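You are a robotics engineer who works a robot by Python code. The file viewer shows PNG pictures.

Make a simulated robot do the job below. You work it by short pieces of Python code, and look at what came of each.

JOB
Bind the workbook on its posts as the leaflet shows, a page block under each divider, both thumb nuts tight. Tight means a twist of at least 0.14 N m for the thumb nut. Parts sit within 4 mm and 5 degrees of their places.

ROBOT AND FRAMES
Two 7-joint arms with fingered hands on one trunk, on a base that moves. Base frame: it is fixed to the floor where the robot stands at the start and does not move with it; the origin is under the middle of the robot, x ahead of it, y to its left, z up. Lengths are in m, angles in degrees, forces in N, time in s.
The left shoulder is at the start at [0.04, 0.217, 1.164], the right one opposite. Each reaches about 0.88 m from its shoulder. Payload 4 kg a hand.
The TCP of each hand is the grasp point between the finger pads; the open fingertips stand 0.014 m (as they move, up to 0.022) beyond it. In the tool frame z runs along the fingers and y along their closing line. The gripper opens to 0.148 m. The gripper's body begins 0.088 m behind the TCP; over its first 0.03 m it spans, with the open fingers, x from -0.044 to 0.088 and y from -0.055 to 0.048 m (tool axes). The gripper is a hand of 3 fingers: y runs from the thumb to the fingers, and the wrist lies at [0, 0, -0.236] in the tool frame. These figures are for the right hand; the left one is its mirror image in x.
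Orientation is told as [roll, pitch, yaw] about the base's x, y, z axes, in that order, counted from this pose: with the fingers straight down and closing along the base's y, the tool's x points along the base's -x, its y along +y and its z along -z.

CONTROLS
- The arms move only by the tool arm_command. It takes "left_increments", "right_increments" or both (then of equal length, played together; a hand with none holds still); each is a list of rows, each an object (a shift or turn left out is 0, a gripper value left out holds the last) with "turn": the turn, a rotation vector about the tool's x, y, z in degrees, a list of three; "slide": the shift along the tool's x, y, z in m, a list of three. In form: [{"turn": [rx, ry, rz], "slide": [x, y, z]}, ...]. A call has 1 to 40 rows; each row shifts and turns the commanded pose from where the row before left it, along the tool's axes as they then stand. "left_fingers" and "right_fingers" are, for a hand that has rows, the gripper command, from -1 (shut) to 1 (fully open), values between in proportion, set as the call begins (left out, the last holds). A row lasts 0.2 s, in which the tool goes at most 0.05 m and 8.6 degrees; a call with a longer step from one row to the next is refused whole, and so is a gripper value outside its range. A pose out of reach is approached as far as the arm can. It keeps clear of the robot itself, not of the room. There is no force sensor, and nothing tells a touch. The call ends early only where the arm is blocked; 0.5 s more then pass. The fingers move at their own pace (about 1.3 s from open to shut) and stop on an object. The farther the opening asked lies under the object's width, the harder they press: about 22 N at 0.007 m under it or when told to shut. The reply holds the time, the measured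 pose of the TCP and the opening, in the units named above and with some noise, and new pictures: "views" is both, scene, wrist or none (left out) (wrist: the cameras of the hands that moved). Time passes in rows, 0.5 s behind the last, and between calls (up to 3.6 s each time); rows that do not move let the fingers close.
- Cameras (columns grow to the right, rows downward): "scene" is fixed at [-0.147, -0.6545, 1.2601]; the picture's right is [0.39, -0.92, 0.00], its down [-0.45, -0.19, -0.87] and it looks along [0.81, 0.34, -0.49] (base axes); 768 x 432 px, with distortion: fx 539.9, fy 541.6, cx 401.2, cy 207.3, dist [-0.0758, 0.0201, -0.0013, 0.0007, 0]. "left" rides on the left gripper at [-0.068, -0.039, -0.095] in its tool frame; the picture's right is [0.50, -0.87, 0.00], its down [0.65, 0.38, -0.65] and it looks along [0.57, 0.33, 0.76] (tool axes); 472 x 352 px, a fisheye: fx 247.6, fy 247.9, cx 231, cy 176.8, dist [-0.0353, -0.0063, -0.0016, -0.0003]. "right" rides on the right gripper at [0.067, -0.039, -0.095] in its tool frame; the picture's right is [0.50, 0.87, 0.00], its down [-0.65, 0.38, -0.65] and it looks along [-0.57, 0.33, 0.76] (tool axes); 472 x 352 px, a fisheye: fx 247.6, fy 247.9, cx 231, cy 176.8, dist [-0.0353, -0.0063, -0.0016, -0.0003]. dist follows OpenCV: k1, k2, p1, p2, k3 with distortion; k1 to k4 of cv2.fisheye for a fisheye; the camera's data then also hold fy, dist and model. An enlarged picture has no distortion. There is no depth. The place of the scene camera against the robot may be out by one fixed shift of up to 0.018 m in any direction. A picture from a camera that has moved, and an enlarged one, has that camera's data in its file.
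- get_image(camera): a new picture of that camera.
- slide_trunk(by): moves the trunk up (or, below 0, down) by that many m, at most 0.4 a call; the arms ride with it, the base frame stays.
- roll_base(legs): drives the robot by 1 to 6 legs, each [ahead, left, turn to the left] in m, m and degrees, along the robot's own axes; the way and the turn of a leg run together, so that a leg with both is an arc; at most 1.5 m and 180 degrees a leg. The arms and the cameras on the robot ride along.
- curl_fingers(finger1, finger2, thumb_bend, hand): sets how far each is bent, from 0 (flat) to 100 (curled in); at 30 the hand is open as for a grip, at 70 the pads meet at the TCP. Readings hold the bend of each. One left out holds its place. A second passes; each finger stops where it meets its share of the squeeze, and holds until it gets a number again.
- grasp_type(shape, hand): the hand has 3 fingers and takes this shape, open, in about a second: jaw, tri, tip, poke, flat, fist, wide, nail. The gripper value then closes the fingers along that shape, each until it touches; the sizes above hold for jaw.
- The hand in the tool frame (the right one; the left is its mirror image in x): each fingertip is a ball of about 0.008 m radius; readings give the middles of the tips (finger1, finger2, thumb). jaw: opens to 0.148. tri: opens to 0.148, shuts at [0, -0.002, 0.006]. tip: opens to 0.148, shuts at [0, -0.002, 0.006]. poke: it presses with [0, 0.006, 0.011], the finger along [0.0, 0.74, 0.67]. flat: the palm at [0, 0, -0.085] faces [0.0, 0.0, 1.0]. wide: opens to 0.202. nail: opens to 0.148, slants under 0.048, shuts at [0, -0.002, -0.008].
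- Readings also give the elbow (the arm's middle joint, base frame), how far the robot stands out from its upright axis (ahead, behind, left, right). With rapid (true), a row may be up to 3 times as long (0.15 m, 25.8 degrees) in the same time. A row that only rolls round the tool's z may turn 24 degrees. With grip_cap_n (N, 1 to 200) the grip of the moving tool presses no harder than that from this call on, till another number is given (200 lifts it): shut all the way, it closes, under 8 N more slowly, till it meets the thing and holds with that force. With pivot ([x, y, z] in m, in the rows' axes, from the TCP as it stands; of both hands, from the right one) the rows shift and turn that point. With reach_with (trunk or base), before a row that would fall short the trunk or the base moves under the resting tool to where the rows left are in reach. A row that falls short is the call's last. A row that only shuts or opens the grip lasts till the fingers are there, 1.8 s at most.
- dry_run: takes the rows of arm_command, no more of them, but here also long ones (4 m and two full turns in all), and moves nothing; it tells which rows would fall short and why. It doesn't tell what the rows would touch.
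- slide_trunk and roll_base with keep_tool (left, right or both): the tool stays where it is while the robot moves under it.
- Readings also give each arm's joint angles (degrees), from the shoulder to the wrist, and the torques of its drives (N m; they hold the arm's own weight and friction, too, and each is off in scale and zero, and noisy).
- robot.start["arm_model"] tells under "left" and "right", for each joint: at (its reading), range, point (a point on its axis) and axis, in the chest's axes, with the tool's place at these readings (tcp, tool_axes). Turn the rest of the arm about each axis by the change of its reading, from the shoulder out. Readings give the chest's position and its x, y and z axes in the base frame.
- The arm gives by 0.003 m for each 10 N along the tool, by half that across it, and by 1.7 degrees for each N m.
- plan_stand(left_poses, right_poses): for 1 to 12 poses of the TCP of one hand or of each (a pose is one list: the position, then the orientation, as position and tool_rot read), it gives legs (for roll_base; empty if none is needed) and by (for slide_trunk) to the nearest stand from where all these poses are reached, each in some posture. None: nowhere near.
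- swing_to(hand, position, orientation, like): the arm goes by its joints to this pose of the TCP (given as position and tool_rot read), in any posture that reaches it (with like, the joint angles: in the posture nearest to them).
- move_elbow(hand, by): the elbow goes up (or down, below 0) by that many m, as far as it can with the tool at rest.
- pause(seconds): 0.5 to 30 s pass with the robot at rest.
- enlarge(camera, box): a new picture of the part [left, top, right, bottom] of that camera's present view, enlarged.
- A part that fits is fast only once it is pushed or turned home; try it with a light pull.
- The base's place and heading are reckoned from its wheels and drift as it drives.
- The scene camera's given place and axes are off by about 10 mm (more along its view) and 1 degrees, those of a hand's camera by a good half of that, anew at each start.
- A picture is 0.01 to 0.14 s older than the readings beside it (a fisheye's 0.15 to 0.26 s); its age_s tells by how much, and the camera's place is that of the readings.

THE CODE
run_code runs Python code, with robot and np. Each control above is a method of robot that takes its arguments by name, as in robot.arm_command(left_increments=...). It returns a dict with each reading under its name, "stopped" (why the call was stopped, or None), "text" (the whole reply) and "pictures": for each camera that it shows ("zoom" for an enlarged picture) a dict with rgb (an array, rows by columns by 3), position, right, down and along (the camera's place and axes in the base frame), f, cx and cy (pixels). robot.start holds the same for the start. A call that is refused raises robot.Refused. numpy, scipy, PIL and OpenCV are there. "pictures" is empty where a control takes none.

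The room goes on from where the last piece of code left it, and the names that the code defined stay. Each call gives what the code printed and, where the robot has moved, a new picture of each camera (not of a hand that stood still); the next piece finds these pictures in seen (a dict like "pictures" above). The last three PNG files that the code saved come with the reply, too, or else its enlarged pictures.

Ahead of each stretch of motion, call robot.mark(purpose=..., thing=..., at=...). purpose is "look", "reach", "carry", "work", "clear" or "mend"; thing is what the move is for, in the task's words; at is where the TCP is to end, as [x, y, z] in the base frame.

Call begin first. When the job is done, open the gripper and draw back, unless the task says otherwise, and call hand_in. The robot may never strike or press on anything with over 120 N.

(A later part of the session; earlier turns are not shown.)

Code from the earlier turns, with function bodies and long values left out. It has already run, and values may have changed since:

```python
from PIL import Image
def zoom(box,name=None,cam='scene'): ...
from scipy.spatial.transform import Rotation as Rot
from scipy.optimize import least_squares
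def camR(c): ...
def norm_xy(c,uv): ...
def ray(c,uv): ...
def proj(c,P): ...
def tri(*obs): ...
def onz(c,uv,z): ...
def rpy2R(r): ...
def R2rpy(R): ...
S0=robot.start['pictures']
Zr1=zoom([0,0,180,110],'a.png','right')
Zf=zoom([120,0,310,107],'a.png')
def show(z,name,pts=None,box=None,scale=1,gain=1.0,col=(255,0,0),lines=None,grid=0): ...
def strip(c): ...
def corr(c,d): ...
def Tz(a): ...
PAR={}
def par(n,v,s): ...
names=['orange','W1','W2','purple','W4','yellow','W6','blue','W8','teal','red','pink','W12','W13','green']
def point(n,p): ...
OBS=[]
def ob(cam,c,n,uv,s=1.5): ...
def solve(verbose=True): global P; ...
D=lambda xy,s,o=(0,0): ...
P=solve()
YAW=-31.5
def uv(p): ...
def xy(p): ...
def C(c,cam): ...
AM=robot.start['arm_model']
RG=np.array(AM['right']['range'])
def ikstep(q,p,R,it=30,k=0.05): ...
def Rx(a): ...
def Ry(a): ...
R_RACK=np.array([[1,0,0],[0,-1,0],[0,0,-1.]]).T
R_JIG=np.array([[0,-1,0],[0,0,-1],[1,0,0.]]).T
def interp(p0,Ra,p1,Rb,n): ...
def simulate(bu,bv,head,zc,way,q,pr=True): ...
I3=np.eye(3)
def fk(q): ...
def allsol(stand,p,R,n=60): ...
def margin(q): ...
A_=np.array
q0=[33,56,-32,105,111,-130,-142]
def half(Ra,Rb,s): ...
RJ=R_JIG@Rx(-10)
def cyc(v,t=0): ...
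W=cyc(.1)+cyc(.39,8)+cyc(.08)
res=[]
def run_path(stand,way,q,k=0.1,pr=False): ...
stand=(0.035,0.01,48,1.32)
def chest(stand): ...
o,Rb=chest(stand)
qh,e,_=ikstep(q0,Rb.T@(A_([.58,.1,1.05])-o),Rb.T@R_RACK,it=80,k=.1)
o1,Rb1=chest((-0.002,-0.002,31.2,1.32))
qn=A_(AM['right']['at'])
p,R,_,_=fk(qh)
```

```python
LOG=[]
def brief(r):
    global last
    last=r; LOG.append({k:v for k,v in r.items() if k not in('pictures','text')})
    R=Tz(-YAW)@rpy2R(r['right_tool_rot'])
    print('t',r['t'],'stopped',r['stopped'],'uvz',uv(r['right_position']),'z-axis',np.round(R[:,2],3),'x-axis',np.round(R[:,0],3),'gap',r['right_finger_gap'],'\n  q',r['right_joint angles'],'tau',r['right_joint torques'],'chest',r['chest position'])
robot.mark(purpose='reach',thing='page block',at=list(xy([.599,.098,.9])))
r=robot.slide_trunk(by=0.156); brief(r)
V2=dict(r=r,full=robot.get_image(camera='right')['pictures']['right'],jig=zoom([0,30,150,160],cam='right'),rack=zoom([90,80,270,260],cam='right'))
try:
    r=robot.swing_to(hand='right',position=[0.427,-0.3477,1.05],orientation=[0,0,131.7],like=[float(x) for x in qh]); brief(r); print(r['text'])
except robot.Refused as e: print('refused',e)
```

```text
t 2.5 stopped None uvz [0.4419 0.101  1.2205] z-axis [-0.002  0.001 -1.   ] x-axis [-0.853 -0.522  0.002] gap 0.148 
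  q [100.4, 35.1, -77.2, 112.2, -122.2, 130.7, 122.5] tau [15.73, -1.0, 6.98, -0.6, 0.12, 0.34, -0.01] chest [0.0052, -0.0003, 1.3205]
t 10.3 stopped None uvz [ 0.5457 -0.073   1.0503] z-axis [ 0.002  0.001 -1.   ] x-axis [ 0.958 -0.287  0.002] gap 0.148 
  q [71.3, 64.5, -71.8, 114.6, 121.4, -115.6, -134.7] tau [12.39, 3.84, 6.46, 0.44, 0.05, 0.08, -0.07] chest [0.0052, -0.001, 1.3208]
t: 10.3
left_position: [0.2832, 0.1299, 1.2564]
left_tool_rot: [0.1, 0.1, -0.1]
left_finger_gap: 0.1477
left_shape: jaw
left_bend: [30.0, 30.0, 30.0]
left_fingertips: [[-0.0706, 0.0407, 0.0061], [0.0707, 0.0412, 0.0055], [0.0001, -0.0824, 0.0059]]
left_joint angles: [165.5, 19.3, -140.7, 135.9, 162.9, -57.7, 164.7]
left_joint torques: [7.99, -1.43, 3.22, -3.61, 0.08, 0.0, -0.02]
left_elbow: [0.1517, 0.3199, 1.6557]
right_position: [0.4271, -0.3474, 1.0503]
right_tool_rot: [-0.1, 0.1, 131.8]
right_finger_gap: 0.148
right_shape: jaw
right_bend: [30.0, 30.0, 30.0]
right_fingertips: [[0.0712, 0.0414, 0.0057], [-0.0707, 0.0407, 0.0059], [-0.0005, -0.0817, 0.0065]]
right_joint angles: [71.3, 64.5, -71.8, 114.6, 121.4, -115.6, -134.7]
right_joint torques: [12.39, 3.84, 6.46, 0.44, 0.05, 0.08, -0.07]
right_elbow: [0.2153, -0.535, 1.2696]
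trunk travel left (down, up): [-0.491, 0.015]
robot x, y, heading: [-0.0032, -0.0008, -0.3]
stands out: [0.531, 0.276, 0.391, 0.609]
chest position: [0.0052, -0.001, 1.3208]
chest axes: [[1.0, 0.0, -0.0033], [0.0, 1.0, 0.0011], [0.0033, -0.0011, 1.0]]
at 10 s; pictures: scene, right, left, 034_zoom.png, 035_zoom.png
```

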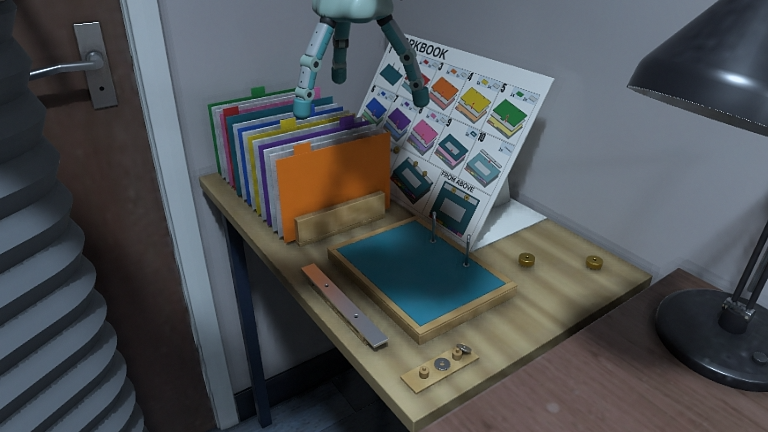

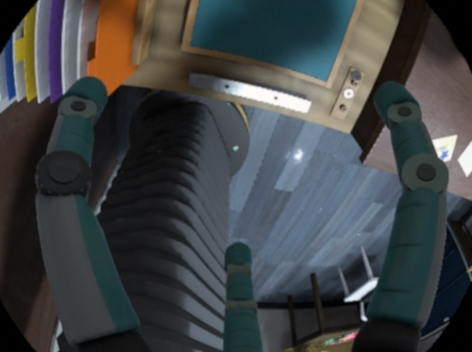

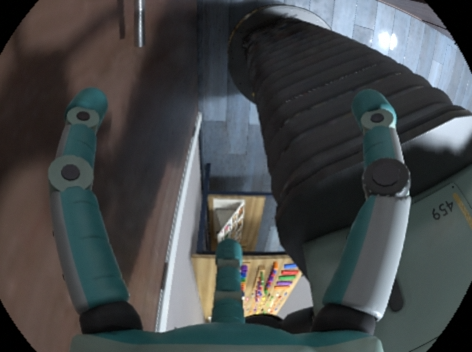

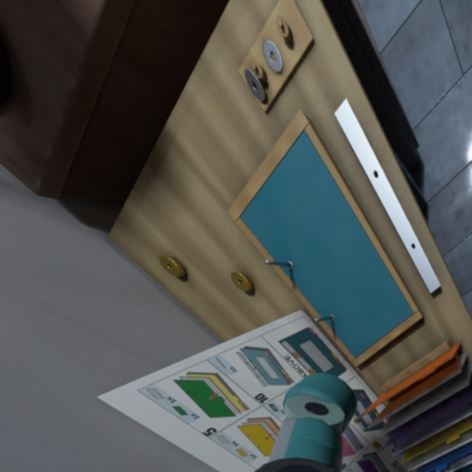

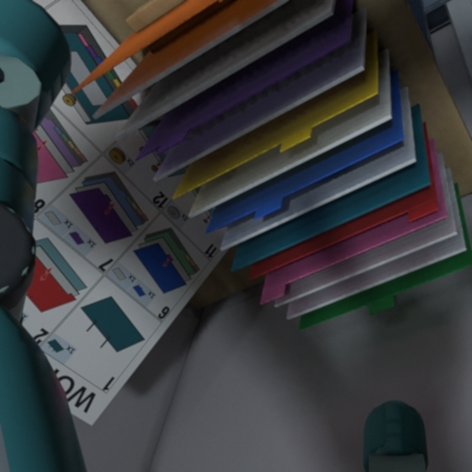

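```python
V3=dict(r=last,full=seen['right'],a=zoom([165,0,315,120],cam='right'),b=zoom([270,20,390,140],cam='right'),c=zoom([0,0,150,120],cam='right'),f=zoom([285,50,440,135]))
def tipsW(r): return np.array(r['right_position'])+np.array(r['right_fingertips'])@rpy2R(r['right_tool_rot']).T
def allpts(): return ['A.tip','A.base','B.tip','B.base','cov.nl','cov.nr','cov.fr','cov.fl','barL','barR','nut1']+[n+k for n in names for k in('.nt','.ft','.nb')]
def ov(z,cam,name,ns=None,**kw):
    ns=ns or allpts(); X=np.array([point(n,P) for n in ns]); c=C(z,cam); ok=(X-c['position'])@c['along']>0.02
    return show(z,name,proj(c,X[ok]),**kw)
ims=[ov(V3[k],'right',None,scale=2,gain=1.3,grid=50) for k in'abc']
for im,n in zip(ims,'abc'): Image.fromarray(im).save(n+'.png')
```

```text
at 10 s; pictures: a.png, b.png, c.png
```

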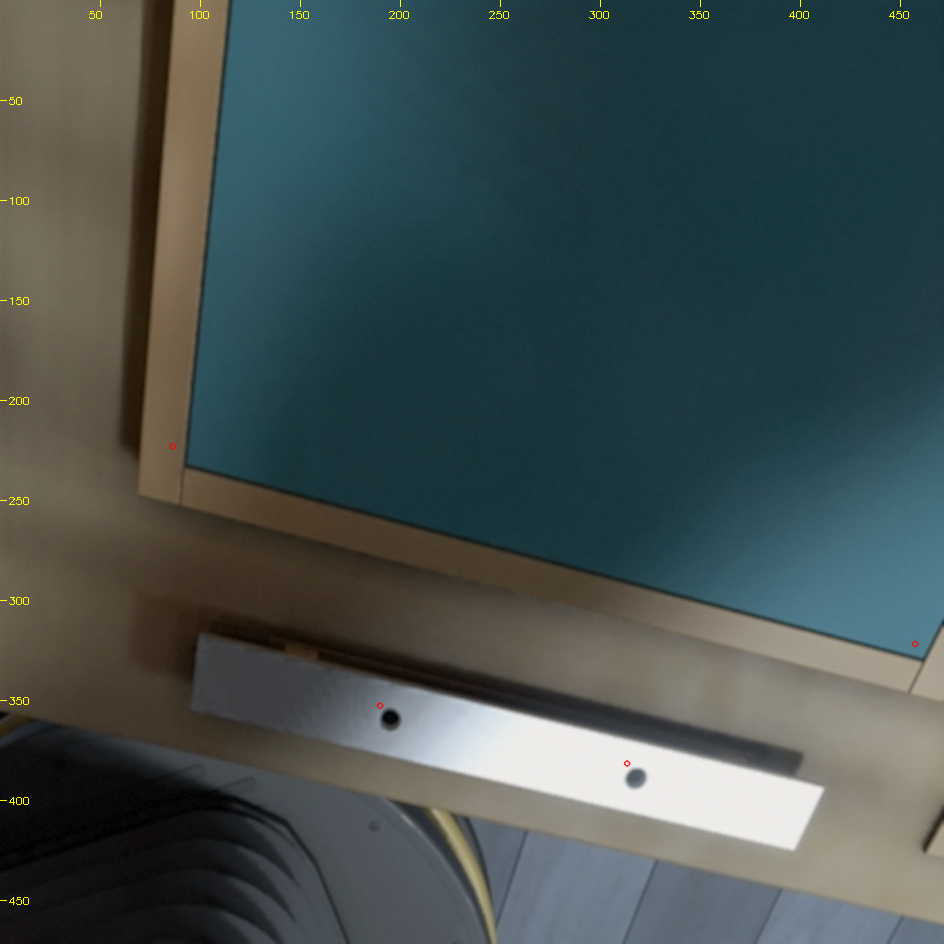

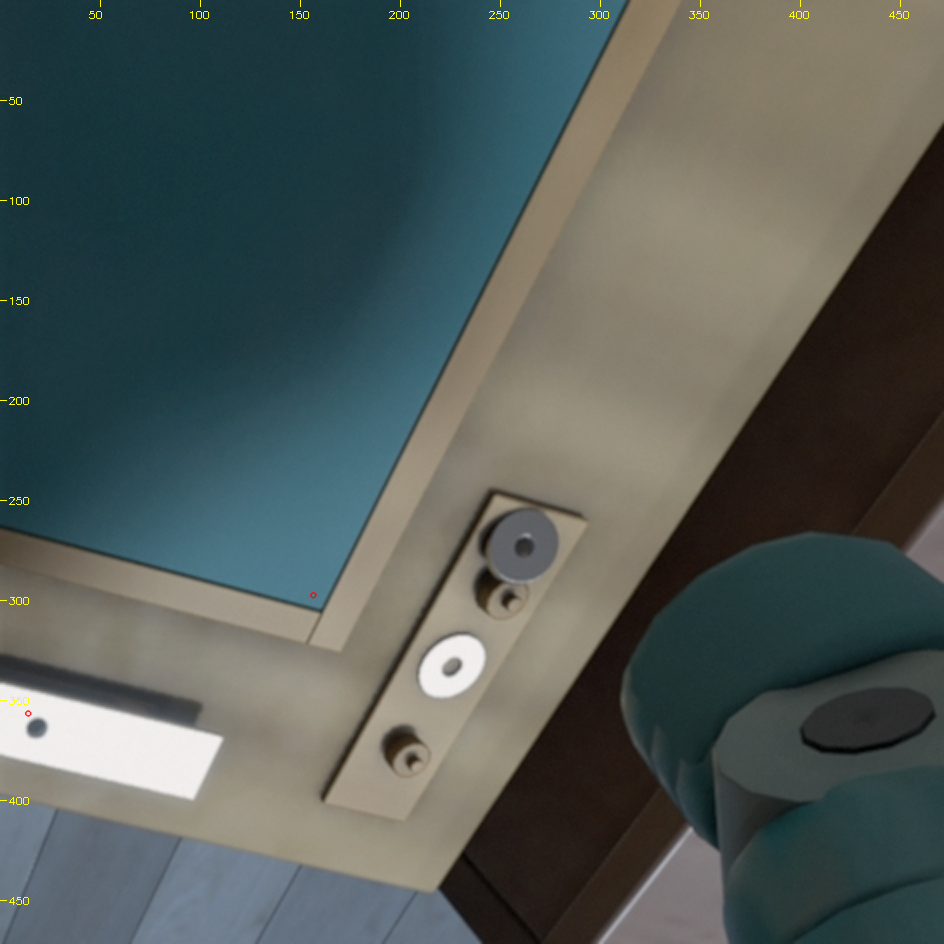

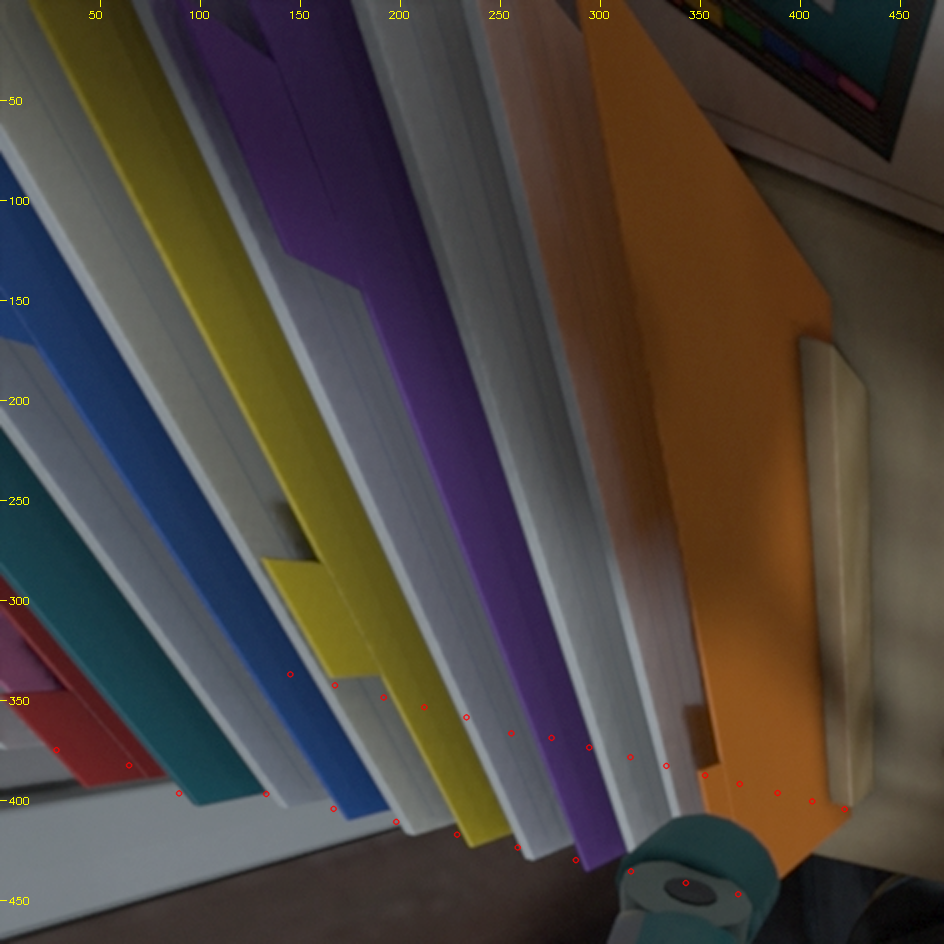

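```python
ov(V2['jig'],'right','a.png',scale=2,gain=1.3,grid=50); ov(V2['rack'],'right','b.png',scale=2,gain=1.5,grid=50)
show(V3['f'],'c.png',proj(C(V3['f'],'scene'),tipsW(V3['r'])),gain=1.3,scale=1.3,grid=50); print(proj(C(V3['f'],'scene'),tipsW(V3['r'])))
```

```text
[[678.2857 255.5744]
 [ 97.721  311.2955]
 [273.5433 146.2711]]
at 10 s; pictures: a.png, b.png, c.png
```

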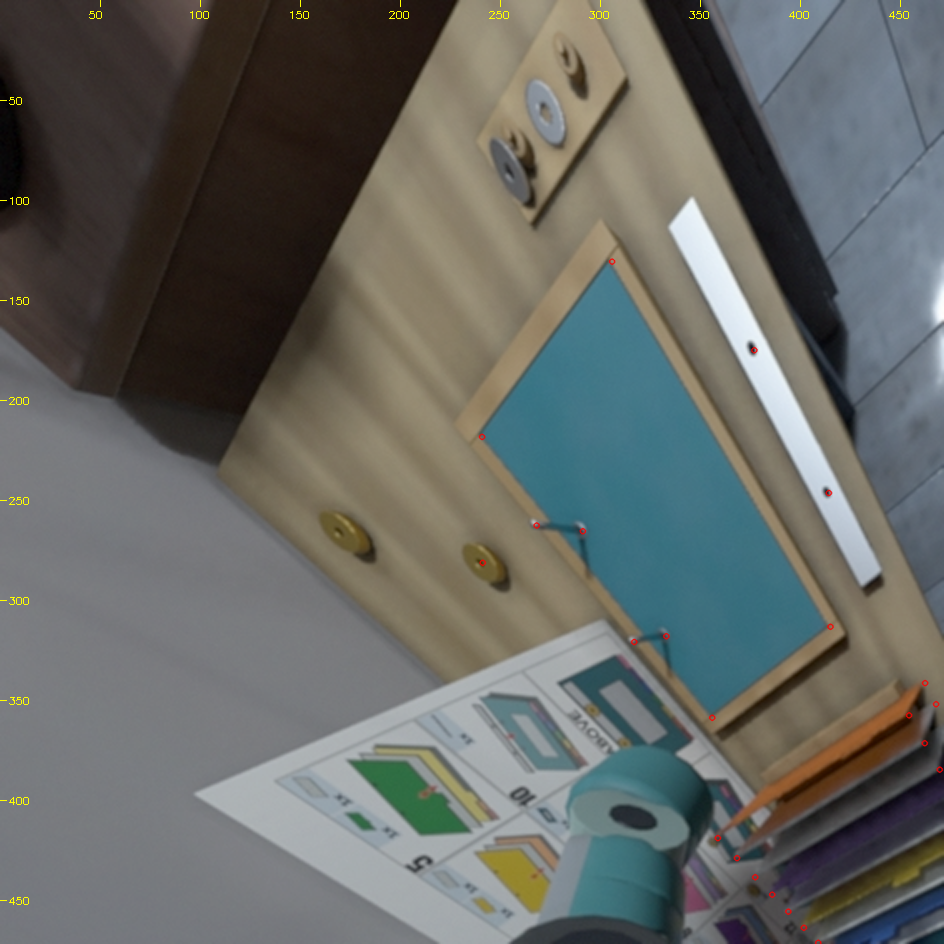

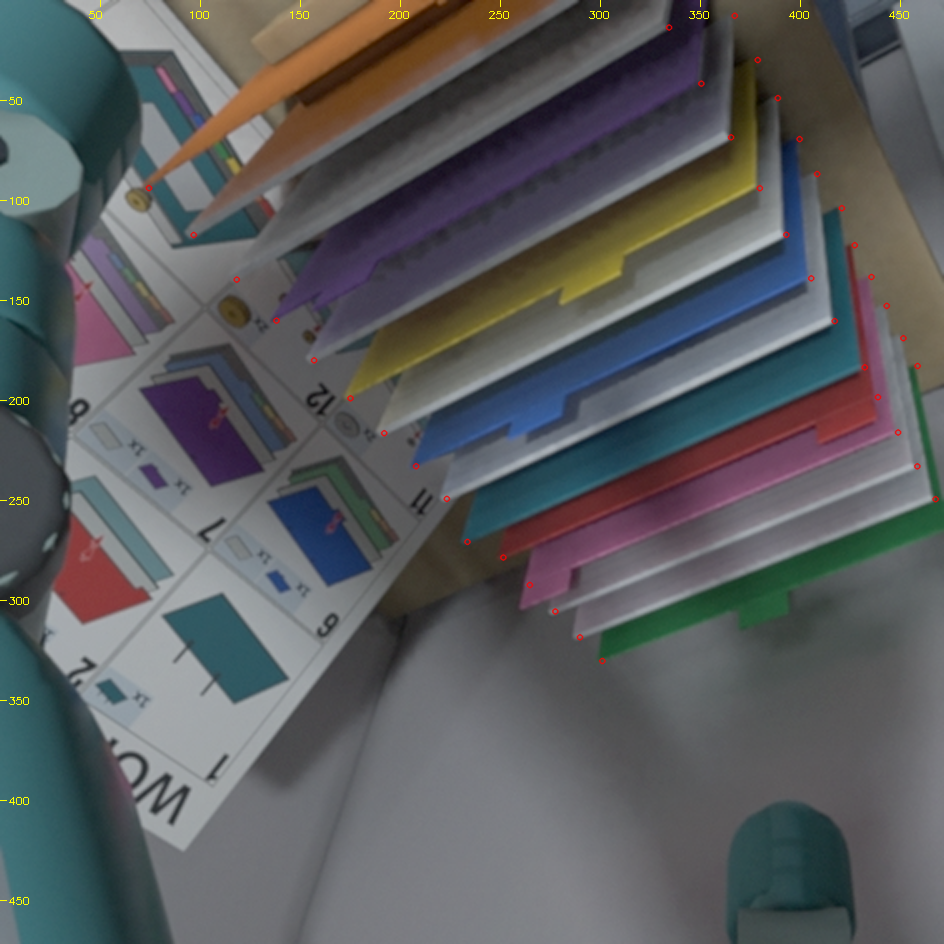

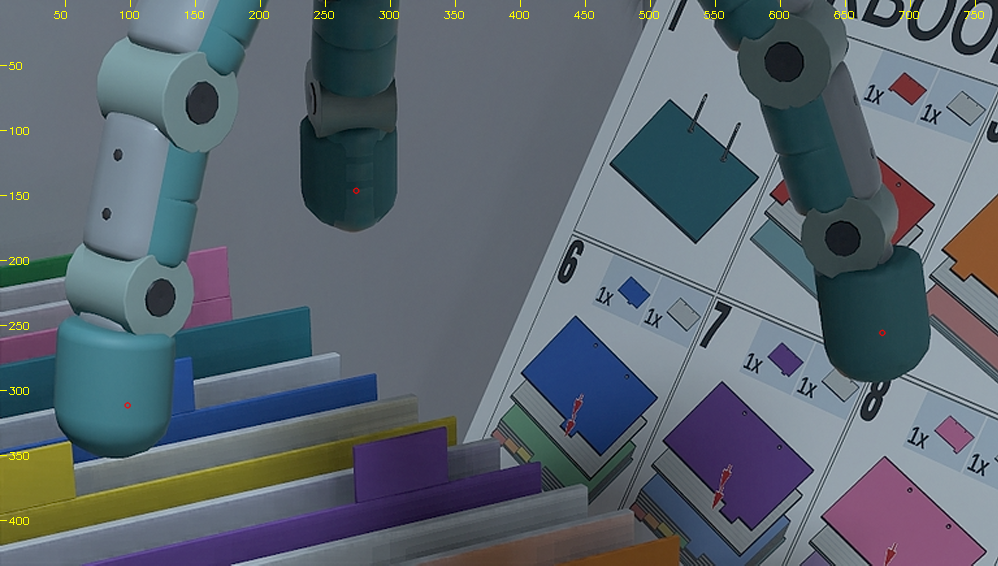

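```python
for n,q in [('cov.nl',(186,466)),('cov.nr',(923,659)),('barL',(390,719)),('barR',(636,778))]: ob('right',V3['a'],n,D(q,2),1)
for n,q in [('teal.nt',(194,805)),('W8.nt',(283,808)),('blue.nt',(347,820)),('W6.nt',(412,835)),('yellow.nt',(470,847)),('W4.nt',(533,859)),('purple.nt',(585,871))]: ob('right',V3['c'],n,D(q,2),1.5)
for n,q in [('cov.nl',(829,626)),('cov.nr',(611,259)),('cov.fr',(479,436)),('cov.fl',(710,717)),('A.tip',(630,640)),('A.base',(664,632)),('B.tip',(533,523)),('B.base',(581,527)),('barL',(826,492)),('barR',(752,348)),('nut1',(480,562))]: ob('right',V2['jig'],n,D(q,2),1)
for n,q in [('green.ft',(598,659)),('red.ft',(501,556)),('teal.ft',(464,541)),('blue.ft',(413,465)),('yellow.ft',(346,398)),('purple.ft',(273,319)),('yellow.nt',(756,185)),('teal.nt',(860,368)),('yellow.nb',(754,60)),('teal.nb',(838,207)),('blue.nb',(796,139)),('green.nb',(914,365))]: ob('right',V2['rack'],n,D(q,2),1.2)
for t,q in zip(tipsW(V3['r']),[(876,335),(114,408),(348,190)]): ob('scene',V3['f'],t,D(q,1.3),5)
Zw=zoom([380,320,508,400]); Zn=zoom([500,230,628,302])
par('wash1',[.31,-.51,.768],1); par('wash2',[.35,-.53,.77],1); par('nut2',[.61,-.66,.773],1)
par('peg1',[.29,-.5,.78],1); par('peg2',[.335,-.52,.78],1)
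ob('scene',Zw,'wash1',(372,234));ob('scene',Zw,'wash2',(489,146));ob('scene',Zw,'peg1',(276,252));ob('scene',Zw,'peg2',(455,155))
ob('right',V3['b'],'wash1',D((452,666),2),1);ob('right',V3['b'],'wash2',D((524,546),2),1);ob('right',V3['b'],'peg1',D((417,764),2),1.5);ob('right',V3['b'],'peg2',D((514,605),2),1.5)
ob('right',V2['jig'],'wash1',D((545,113),2),1);ob('right',V2['jig'],'wash2',D((508,171),2),1)
ob('right',V2['jig'],'nut2',D((339,532),2),1); ob('right',Zr1,'nut2',(33,272),1.5); ob('scene',S0['scene'],'nut2',(594,259.5),1)
P=solve()
for k in('wash1','wash2','peg1','peg2','nut1','nut2','barL','barR','jig'): print(k,uv(P[k]))
# wall corner line and brown desk
sc=C(S0['scene'],'scene')
o,d=ray(sc,(387,20)); o=uv(o); d=uv(d)
o2,d2=ray(C(V2['rack'],'right'),D((330,830),2)); o2=uv(o2); d2=uv(d2)
s=np.linalg.solve(np.c_[d[:2],-d2[:2]],(o2-o)[:2]); print('room corner',o+s[0]*d,o2+s[1]*d2)
X,e=tri((sc,(681,268)),(C(V2['jig'],'right'),D((78,388),2))); print('desk corner',uv(X),e)
Image.fromarray(Zn['rgb']).save('a.png')
```

```text
rms 0.5218282342866276
scene [-0.0092  0.0103  0.0062 -0.0014  0.0093 -0.0115] [0.0031 0.0012 0.0022 0.0014 0.0037 0.0022]
right [-0.0064 -0.0018  0.0029 -0.0051  0.0003  0.0006] [0.0009 0.0008 0.0007 0.0017 0.0031 0.0031]
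jig [ 0.5242 -0.4535  0.7808] [0.0009 0.0006 0.001 ]
jyaw [-31.557] [0.2542]
postH [0.053] [0.0005]
postS [0.0799] [0.0004]
cov [0.2151 0.1397 0.0172] [0.0007 0.0006 0.0005]
ryaw [-31.8977] [0.2687]
ru [0.4922] [0.0008]
rz [0.7682] [0.0011]
sw [0.2085] [0.0006]
sh [0.1473] [0.0005]
s_orange [ 0.0783 -0.0004  0.0007] [0.0027 0.0009 0.0006]
s_W1 [0.0994 0.0008 0.0007] [0.0028 0.001  0.0006]
s_W2 [0.1217 0.0012 0.0005] [0.0028 0.001  0.0006]
s_purple [ 0.1456 -0.0002  0.0003] [0.0028 0.001  0.0005]
s_W4 [0.1668 0.0007 0.0003] [0.0028 0.001  0.0005]
s_yellow [0.1904 0.0003 0.0003] [0.0028 0.0009 0.0005]
s_W6 [0.2115 0.0013 0.    ] [0.0029 0.0011 0.0005]
s_blue [ 0.2356 -0.0001 -0.    ] [0.0028 0.0009 0.0005]
s_W8 [ 0.2567  0.0013 -0.0001] [0.003  0.0012 0.0005]
s_teal [0.2803 0.0005 0.    ] [0.0029 0.0012 0.0006]
s_red [ 0.3034 -0.0007 -0.0004] [0.0031 0.0013 0.0006]
s_pink [ 0.3258 -0.0005 -0.0005] [0.0031 0.0013 0.0006]
s_W12 [ 0.347   0.0011 -0.0006] [0.0031 0.0015 0.0006]
s_W13 [ 0.3713  0.0001 -0.0006] [0.0051 0.004  0.0007]
s_green [ 0.3927  0.0004 -0.0006] [0.0032 0.0018 0.0007]
tealsz [0.0062 0.008 ] [0.0007 0.0005]
barL [ 0.3797 -0.3179  0.7768] [0.0006 0.0006 0.0011]
barR [ 0.3379 -0.3857  0.7764] [0.0008 0.0007 0.0011]
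nut1 [ 0.5717 -0.5669  0.7734] [0.0016 0.0011 0.0013]
wash1 [ 0.3117 -0.5154  0.7666] [0.0013 0.0009 0.0012]
wash2 [ 0.3446 -0.5328  0.7711] [0.0013 0.0009 0.0011]
nut2 [ 0.6067 -0.6664  0.7742] [0.0021 0.0019 0.0018]
peg1 [ 0.2874 -0.5008  0.7779] [0.0014 0.001  0.0013]
peg2 [ 0.3311 -0.5281  0.7783] [0.0014 0.0009 0.0012]
wash1 [ 0.5351 -0.2766  0.7666]
wash2 [ 0.5722 -0.2743  0.7711]
peg1 [ 0.5067 -0.2769  0.7779]
peg2 [ 0.5583 -0.2773  0.7783]
nut1 [ 0.7837 -0.1847  0.7734]
nut2 [ 0.8655 -0.2511  0.7742]
barL [ 0.4898 -0.0727  0.7768]
barR [ 0.4897 -0.1523  0.7764]
jig [ 0.6839 -0.1128  0.7808]
room corner [0.9463 0.4377 1.0207] [0.9463 0.4377 0.9204]
desk corner [ 0.9172 -0.3601  0.7975] [0.002, 0.002]
at 10 s; pictures: a.png
```

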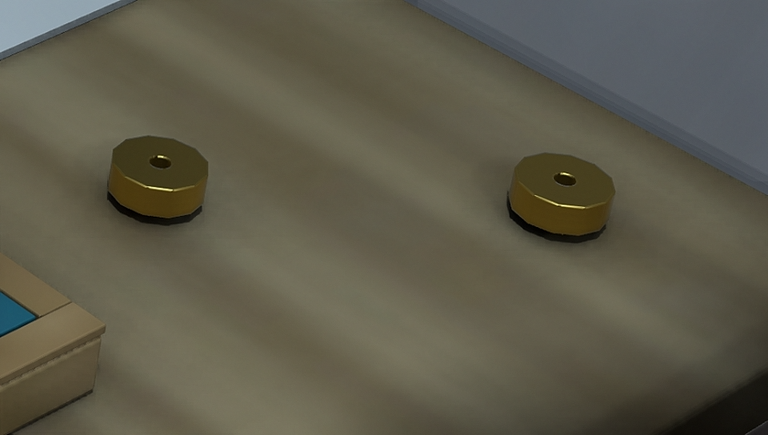

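```python
robot.mark(purpose='reach',thing='page block',at=list(xy([.599,.098,.9])))
r=robot.roll_base(legs=[[0.037,-0.016,16.8]]); brief(r); print(r['text'])
V4=dict(r=r,full=robot.get_image(camera='right')['pictures']['right'],a=zoom([280,0,420,140],cam='right'),b=zoom([100,0,260,130],cam='right'),f=zoom([215,30,385,130]))
ov(V4['a'],'right','a.png',scale=2,gain=1.3,grid=50); ov(V4['b'],'right','b.png',scale=2,gain=1.5,grid=50)
show(V4['f'],'c.png',proj(C(V4['f'],'scene'),tipsW(V4['r'])),gain=1.3,scale=1.3,grid=50)
```

```text
t 12.2 stopped None uvz [0.5823 0.1026 1.0491] z-axis [ 0.  0. -1.] x-axis [1.    0.005 0.   ] gap 0.148 
  q [71.3, 64.4, -71.8, 114.4, 121.5, -115.7, -134.8] tau [12.41, 4.23, 6.33, 0.7, 0.01, 0.19, -0.04] chest [0.044, -0.0092, 1.3202]
t: 12.2
left_position: [0.2742, 0.1981, 1.2559]
left_tool_rot: [0.0, 0.3, 16.9]
left_finger_gap: 0.1477
left_shape: jaw
left_bend: [30.0, 30.0, 30.0]
left_fingertips: [[-0.0706, 0.0407, 0.0061], [0.0707, 0.0412, 0.0055], [0.0001, -0.0824, 0.0059]]
left_joint angles: [165.4, 19.3, -140.7, 135.9, 162.9, -57.7, 164.7]
left_joint torques: [8.69, -1.32, 3.54, -3.52, 0.14, 0.05, 0.03]
left_elbow: [0.0894, 0.3409, 1.6544]
right_position: [0.5501, -0.2168, 1.0491]
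right_tool_rot: [0.0, 0.0, 148.8]
right_finger_gap: 0.148
right_shape: jaw
right_bend: [30.0, 30.0, 30.0]
right_fingertips: [[0.0712, 0.0414, 0.0057], [-0.0707, 0.0407, 0.0059], [-0.0005, -0.0817, 0.0065]]
right_joint angles: [71.3, 64.4, -71.8, 114.4, 121.5, -115.7, -134.8]
right_joint torques: [12.41, 4.23, 6.33, 0.7, 0.01, 0.19, -0.04]
right_elbow: [0.4036, -0.4555, 1.269]
trunk travel left (down, up): [-0.491, 0.015]
robot x, y, heading: [0.0394, -0.0115, 17.3]
stands out: [0.533, 0.276, 0.391, 0.608]
chest position: [0.044, -0.0092, 1.3202]
chest axes: [[0.9561, 0.2931, -0.0042], [-0.2931, 0.9561, 0.0012], [0.0043, 0.0001, 1.0]]
at 12 s; pictures: scene, right, left, a.png, b.png, c.png
```

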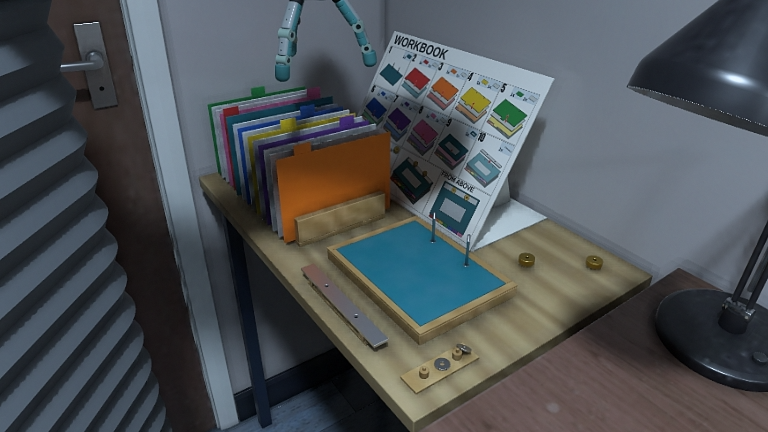

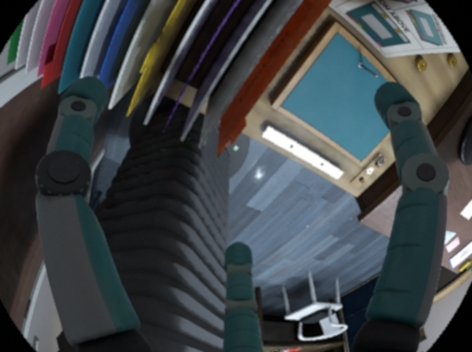

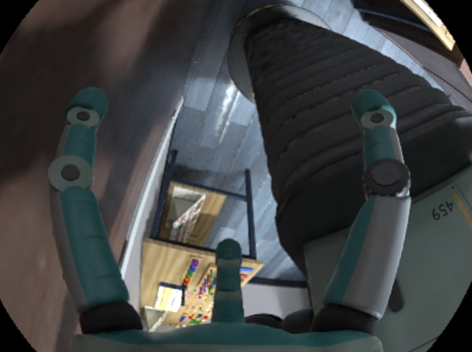

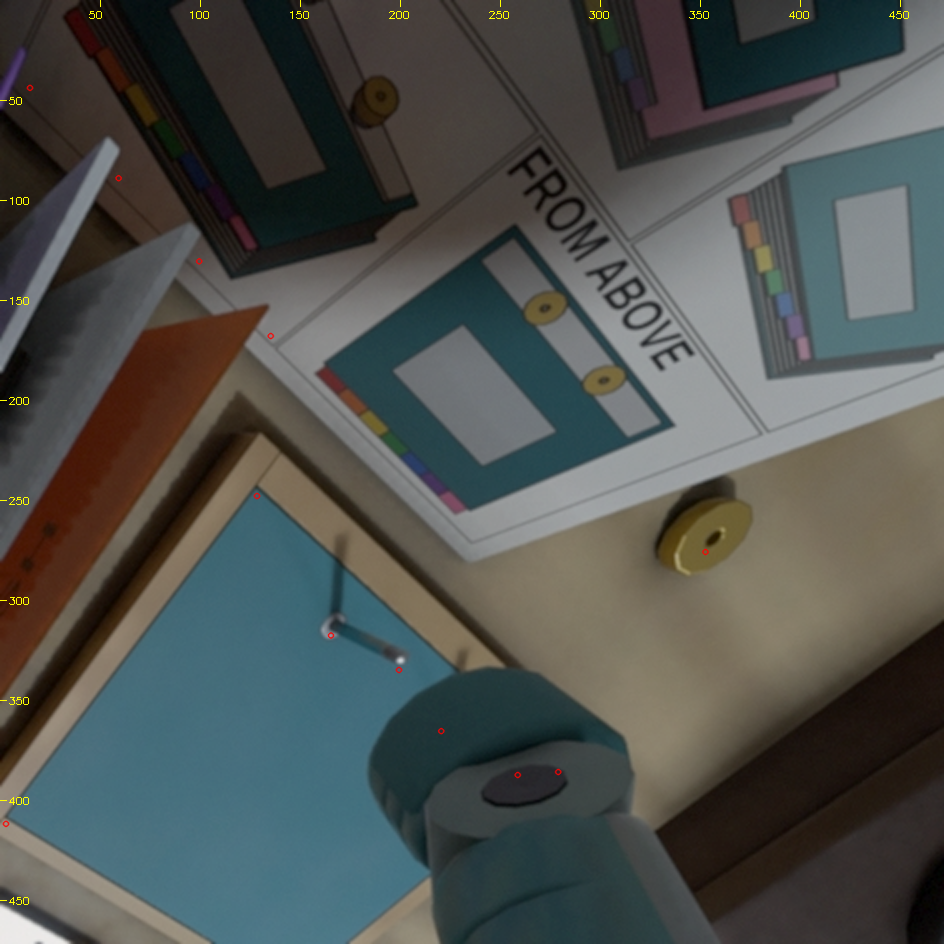

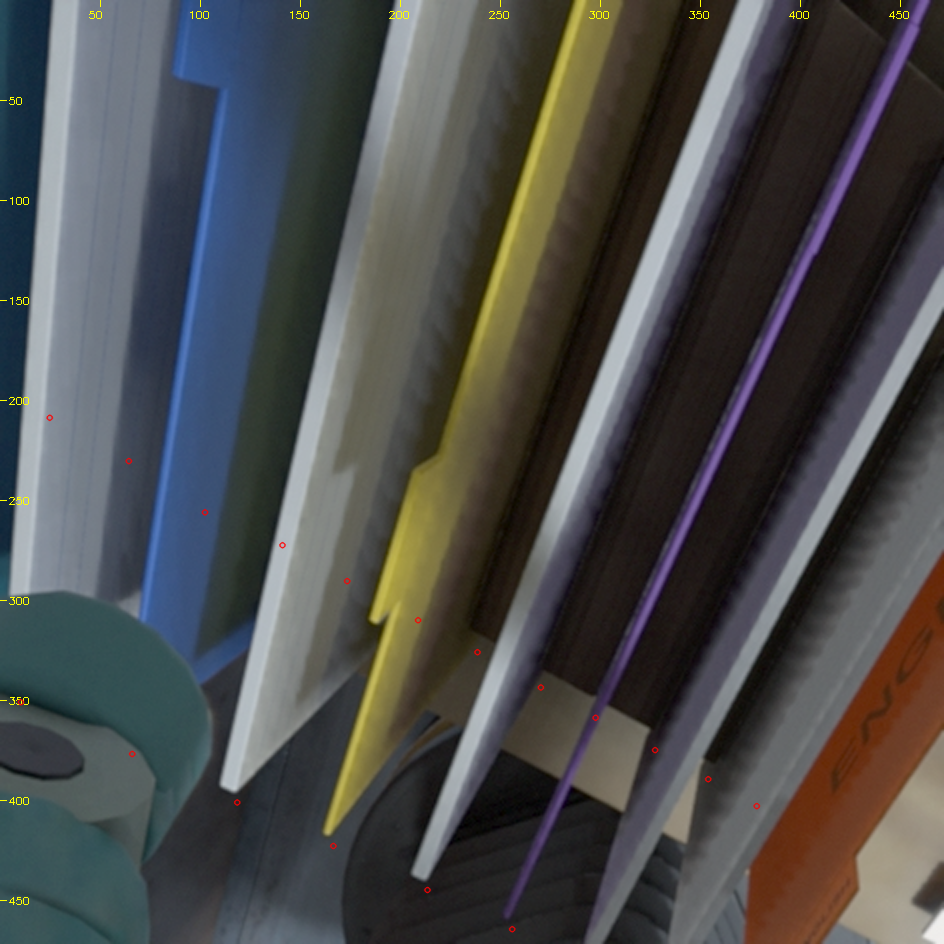

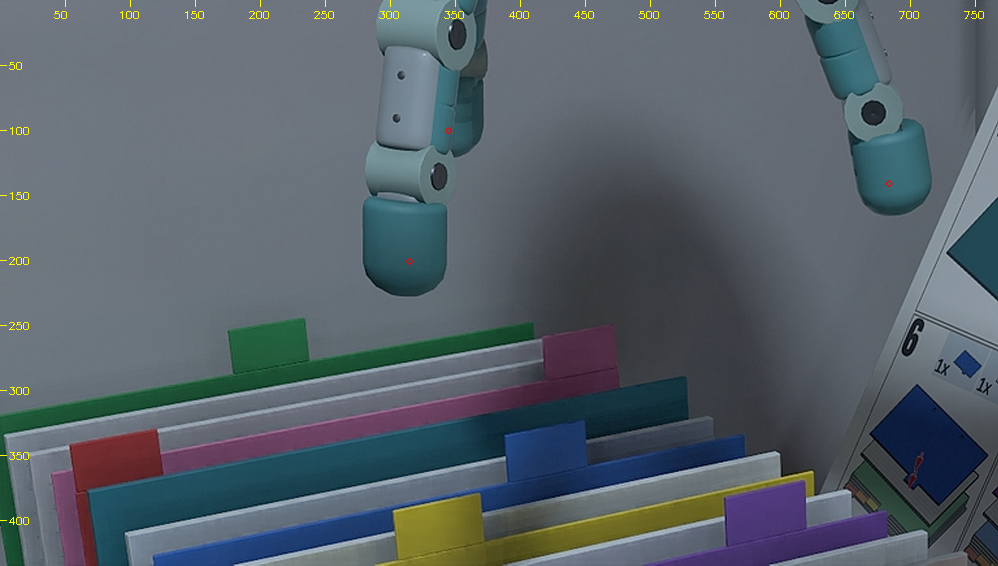

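```python
EPOCH=1
OB2=[]
for cam,c,n,q,s in OBS:
    if isinstance(n,np.ndarray): continue
    OB2.append((cam,c,n,q,s,0))
OBS=OB2
def ob(cam,c,n,uv_,s=1.5,ep=None): OBS.append((cam,strip(c),n,np.array(uv_,float),s,EPOCH if ep is None else ep))
par('ep0',np.zeros(3),[.005,.005,.5]); par('tipoff',[.0015,0],[.001,.001])
def epT(ep,p):
    k='ep%d'%ep
    if k not in p: return I3,np.zeros(3)
    return Tz(p[k][2]),np.array([p[k][0],p[k][1],0])
def tipobs(cam,c,r,i,q,s,ep=None):
    t=np.array(r['right_fingertips'][i]); R=rpy2R(r['right_tool_rot']); rad=np.array([t[0],t[1],0]); rad/=np.linalg.norm(rad)
    ob(cam,c,('tip',np.array(r['right_position'])+R@t,R@rad,R[:,2]),q,s,ep)
for i,q in enumerate([(171,303),(457,214),(623,296)]): tipobs('scene',Zf,robot.start,i,q,4,0)
for i,q in enumerate([(391,98),(238,253),(89,94)]): tipobs('right',S0['right'],robot.start,i,q,3,0)
for i,q in enumerate([(876,335),(114,408),(348,190)]): tipobs('scene',V3['f'],V3['r'],i,D(q,1.3),4,0)
for i,q in enumerate([(893,184),(405,262)]): tipobs('scene',V4['f'],V4['r'],i,D(q,1.3),4,1)
def solve(verbose=True,only=None):
    global P
    keys=list(PAR); x0=np.concatenate([PAR[k][0] for k in keys]); sg=np.concatenate([PAR[k][1] for k in keys])
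    xs=np.concatenate([P.get(k,PAR[k][0]) for k in keys])
    def un(x):
        p={};i=0
        for k in keys: n=len(PAR[k][0]); p[k]=x[i:i+n]; i+=n
        return p
    pre=[(cam,camR(c),np.array(c['position']),n,norm_xy(c,q)[0],c['f']/s,ep) for cam,c,n,q,s,ep in OBS]
    def res(x):
        p=un(x); out=[]; Rc={k:Rot.from_rotvec(p[k][3:]).as_matrix() for k in('scene','right')}; E={e:epT(e,p) for e in range(EPOCH+1)}; cache={}
        for cam,R,o,n,xy_,w,ep in pre:
            Re,te=E[ep]
            if isinstance(n,tuple): X=Re@(n[1]+p['tipoff'][0]*n[2]+p['tipoff'][1]*n[3])+te
            else:
                if n not in cache: cache[n]=point(n,p)
                X=cache[n]
            if cam=='right': X=Re.T@(X-te)
            q=Rc[cam].T@(R.T@(X-o)-p[cam][:3]); out.append((q[:2]/q[2]-xy_)*w)
        return np.concatenate(out+[(x-x0)/sg])
    s=least_squares(res,xs,x_scale=np.minimum(sg,.01),loss='soft_l1',f_scale=2,max_nfev=25)
    P=un(s.x); r=s.fun[:2*len(OBS)].reshape(-1,2)
    sd=un(np.sqrt(np.diag(np.linalg.inv(s.jac.T@s.jac))))
    if verbose:
        print('rms',np.sqrt((r**2).mean()))
        for o,e in zip(OBS,r):
            if np.abs(e).max()>2.5: print('  big',o[0],o[2] if isinstance(o[2],str) else 'tip',o[3],e)
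        for k in (only or keys): print(k,P[k],sd[k])
    return P
for n,q in [('cov.fl',(258,486)),('cov.nl',(6,816)),('A.base',(333,627)),('A.tip',(401,659)),('nut1',(713,538)),('orange.ft',(268,306)),('W1.ft',(200,232)),('W2.ft',(119,148))]: ob('right',V4['a'],n,D(q,2),1.2 if n[0] not in 'oW' else 2)
for n,q in [('W6.nt',(236,792)),('yellow.nt',(332,835)),('W4.nt',(426,880)),('purple.nt',(510,919))]: ob('right',V4['b'],n,D(q,2),1.2)
P=solve()
for k in('wash1','wash2','nut1','nut2','barL','barR','jig'): print(k,uv(P[k]))
print([ (n,np.round(uv((point(n+'.nt',P)+point(n+'.ft',P))/2),4)) for n in names])
```

```text
rms 0.48596365620735604
scene [-0.0045  0.0088  0.0068 -0.0015  0.006  -0.0143] [0.0031 0.0015 0.0025 0.0013 0.0033 0.0019]
right [-0.0063 -0.0015  0.002  -0.0055  0.0005  0.0006] [0.0007 0.0009 0.0009 0.0015 0.0025 0.0026]
jig [ 0.5279 -0.4543  0.7806] [0.0012 0.0009 0.0013]
jyaw [-31.2952] [0.2263]
postH [0.0531] [0.0005]
postS [0.08] [0.0004]
cov [0.2156 0.1399 0.0173] [0.0007 0.0006 0.0005]
ryaw [-31.5497] [0.2276]
ru [0.4954] [0.0009]
rz [0.7677] [0.0014]
sw [0.2094] [0.0006]
sh [0.1476] [0.0005]
s_orange [0.0764 0.0001 0.0006] [0.0024 0.0009 0.0006]
s_W1 [0.0976 0.0011 0.0006] [0.0024 0.0009 0.0006]
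s_W2 [0.1199 0.0015 0.0005] [0.0024 0.0009 0.0005]
s_purple [0.1437 0.     0.0001] [0.0024 0.0009 0.0005]
s_W4 [0.1649 0.0008 0.0001] [0.0024 0.001  0.0005]
s_yellow [0.1885 0.0003 0.0002] [0.0024 0.0008 0.0005]
s_W6 [ 0.2096  0.0013 -0.0001] [0.0025 0.001  0.0005]
s_blue [ 0.2339  0.0001 -0.0001] [0.0024 0.0009 0.0005]
s_W8 [ 0.255   0.0017 -0.    ] [0.0026 0.0011 0.0005]
s_teal [0.2787 0.0007 0.    ] [0.0025 0.0012 0.0006]
s_red [ 0.3018 -0.0005 -0.0003] [0.0026 0.0013 0.0005]
s_pink [ 0.3242 -0.0002 -0.0004] [0.0027 0.0013 0.0006]
s_W12 [ 0.3454  0.0014 -0.0005] [0.0027 0.0015 0.0006]
s_W13 [ 0.37    0.0001 -0.0004] [0.0049 0.004  0.0007]
s_green [ 0.3915  0.0004 -0.0005] [0.0028 0.0018 0.0006]
tealsz [0.0061 0.0081] [0.0007 0.0005]
barL [ 0.3825 -0.3191  0.7765] [0.001  0.0009 0.0014]
barR [ 0.3409 -0.3873  0.7762] [0.0012 0.0011 0.0014]
nut1 [ 0.5764 -0.5679  0.7732] [0.0016 0.0012 0.0015]
wash1 [ 0.3154 -0.5173  0.7663] [0.0016 0.0013 0.0014]
wash2 [ 0.3484 -0.5347  0.7709] [0.0016 0.0013 0.0014]
nut2 [ 0.6118 -0.6673  0.774 ] [0.0023 0.002  0.0019]
peg1 [ 0.2908 -0.5028  0.7778] [0.0017 0.0014 0.0015]
peg2 [ 0.3348 -0.53    0.7782] [0.0017 0.0013 0.0015]
ep0 [ 0.0016 -0.0027  0.2618] [0.0008 0.0011 0.1089]
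tipoff [ 0.0018 -0.0003] [0.0005 0.001 ]
wash1 [ 0.5392 -0.2763  0.7663]
wash2 [ 0.5764 -0.2738  0.7709]
nut1 [ 0.7882 -0.183   0.7732]
nut2 [ 0.8703 -0.2493  0.774 ]
barL [ 0.4929 -0.0722  0.7765]
barR [ 0.493  -0.152   0.7762]
jig [ 0.6875 -0.1115  0.7806]
[('orange', array([0.6008, 0.076 , 0.9152])), ('W1', array([0.6007, 0.0981, 0.9152])), ('W2', array([0.6006, 0.1208, 0.9152])), ('purple', array([0.6003, 0.1432, 0.9152])), ('W4', array([0.6003, 0.1653, 0.9152])), ('yellow', array([0.6004, 0.1884, 0.9152])), ('W6', array([0.6002, 0.2104, 0.9152])), ('blue', array([0.6002, 0.2334, 0.9152])), ('W8', array([0.6003, 0.2562, 0.9152])), ('teal', array([0.6003, 0.2788, 0.9233])), ('red', array([0.6   , 0.3007, 0.9152])), ('pink', array([0.6   , 0.3235, 0.9152])), ('W12', array([0.5999, 0.3463, 0.9152])), ('W13', array([0.5999, 0.3695, 0.9152])), ('green', array([0.5999, 0.3914, 0.9152]))]
at 12 s; pictures: none, as the robot has not moved
```

```python
TY=Tz(YAW)
def meas(r=None):
    r=r or last; return uv(r['right_position']),TY.T@rpy2R(r['right_tool_rot'])
def rv(Ra,Rb): return Rot.from_matrix(Ra.T@Rb).as_rotvec()
def RV(w): return Rot.from_rotvec(w).as_matrix()
def lerp(a,b,s): return (a[0]+(b[0]-a[0])*s,a[1]@RV(rv(a[1],b[1])*s))
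def dense(poses,blend=0.35):
    """poly-line of poses with rounded corners; blend: number or list per inner waypoint"""
    n=len(poses); bl=[blend]*(n-2) if np.isscalar(blend) else blend
    out=[poses[0]]; a=poses[0]
    for i in range(1,n-1):
        b=bl[i-1]; b0,b1=(b,b) if np.isscalar(b) else b
        s=lerp(poses[i],poses[i-1],b0); e=lerp(poses[i],poses[i+1],b1)
        out+=[lerp(a,s,t) for t in np.linspace(0,1,25)[1:]]
        out+=[lerp(lerp(s,poses[i],t),lerp(poses[i],e,t),t) for t in np.linspace(0,1,25)[1:]]; a=e
    out+=[lerp(a,poses[-1],t) for t in np.linspace(0,1,25)[1:]]
    return out
def sample(poses,vp=0.03,vr=6.5,blend=0.35,ramp=2):
    d=dense(poses,blend)
    ds=[max(np.linalg.norm(b[0]-a[0])/vp,np.degrees(np.linalg.norm(rv(a[1],b[1])))/vr)+1e-9 for a,b in zip(d,d[1:])]
    S=np.r_[0,np.cumsum(ds)]; L=S[-1]
    n=max(1,int(np.ceil(L)))
    while True:
        w=np.array([min(1,(i+1)/(ramp+1),(n-i)/(ramp+1)) for i in range(n)])
        if w.sum()>=L: break
        n+=1
    ss=np.cumsum(w)/w.sum()*L; out=[]
    for s in ss:
        i=min(np.searchsorted(S,s)-1,len(ds)-1); i=max(i,0); out.append(lerp(d[i],d[i+1],np.clip((s-S[i])/ds[i],0,1)))
    return out
def torows(start,ps):
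    rows=[];a=start
    for b in ps:
        rows.append(dict(slide=[float(x) for x in a[1].T@(b[0]-a[0])],turn=[float(x) for x in np.degrees(rv(a[1],b[1]))])); a=b
    return rows
CMD=meas()
def play(ps,fingers=None,cap=None,hold=0,pre=0,dry=False,**kw):
    global CMD
    ps=[CMD]*pre+list(ps); ps=ps+[ps[-1]]*hold
    rows=torows(CMD,ps)
    if dry:
        r=robot.dry_run(right_increments=rows); print(len(rows),'rows:',r['text']); return r
    a=dict(right_increments=rows,**kw)
    if fingers is not None: a['right_fingers']=float(fingers)
    if cap is not None: a['grip_cap_n']=cap
    r=robot.arm_command(**a); brief(r); CMD=ps[-1]
    p,R=meas(r); print('  rows',len(rows),'meas-cmd mm',np.round(1000*(p-CMD[0]),1),'deg',np.round(np.degrees(CMD[1]@rv(CMD[1],R)),2))
    if r['stopped']: print(r['text']); CMD=meas(r)
    return r
def go(*way,vp=0.03,vr=6.5,blend=0.35,ramp=2,**kw):
    return play(sample([CMD]+[(np.array(p,float),R) for p,R in way],vp,vr,blend,ramp),**kw)
def gv(gap): return 2*gap/0.148-1
def mark(purpose,thing,p): robot.mark(purpose=purpose,thing=thing,at=[float(x) for x in xy(p)])
VS={n:0.0770+0.02252*i for i,n in enumerate(names)}
UM=0.6003
mark('reach','page block',[UM,VS['W1']-0.0035,0.905])
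r=go(([UM,VS['W1']-0.0036,0.945],R_RACK),fingers=gv(0.014),vp=0.02,hold=1)
print(r['right_fingertips'],r['right_bend'])
V5=dict(r=r,f=zoom([270,70,398,170]),a=zoom([130,30,330,230],cam='right'))
show(V5['f'],'a.png',proj(C(V5['f'],'scene'),tipsW(r)),gain=1.3,scale=1.3,grid=50)
show(V5['a'],'b.png',proj(C(V5['a'],'right'),tipsW(r)),gain=1.4,scale=2,grid=50)
```

```text
t 14.6 stopped None uvz [0.6    0.0943 0.947 ] z-axis [ 0.002  0.    -1.   ] x-axis [1.    0.005 0.002] gap 0.0175 
  q [55.9, 62.5, -69.7, 106.4, 103.7, -101.4, -148.3] tau [11.87, 8.55, 6.15, 1.08, -0.1, 0.18, -0.05] chest [0.0437, -0.0107, 1.3203]
  rows 9 meas-cmd mm [-0.3 -1.7  2. ] deg [ 0.  -0.1  0.3]
[[0.0129, 0.0086, 0.0056], [-0.0132, 0.0081, 0.0051], [-0.0007, -0.0185, 0.0062]] [66.0, 66.0, 64.0]
at 15 s; pictures: scene, right, a.png, b.png
```

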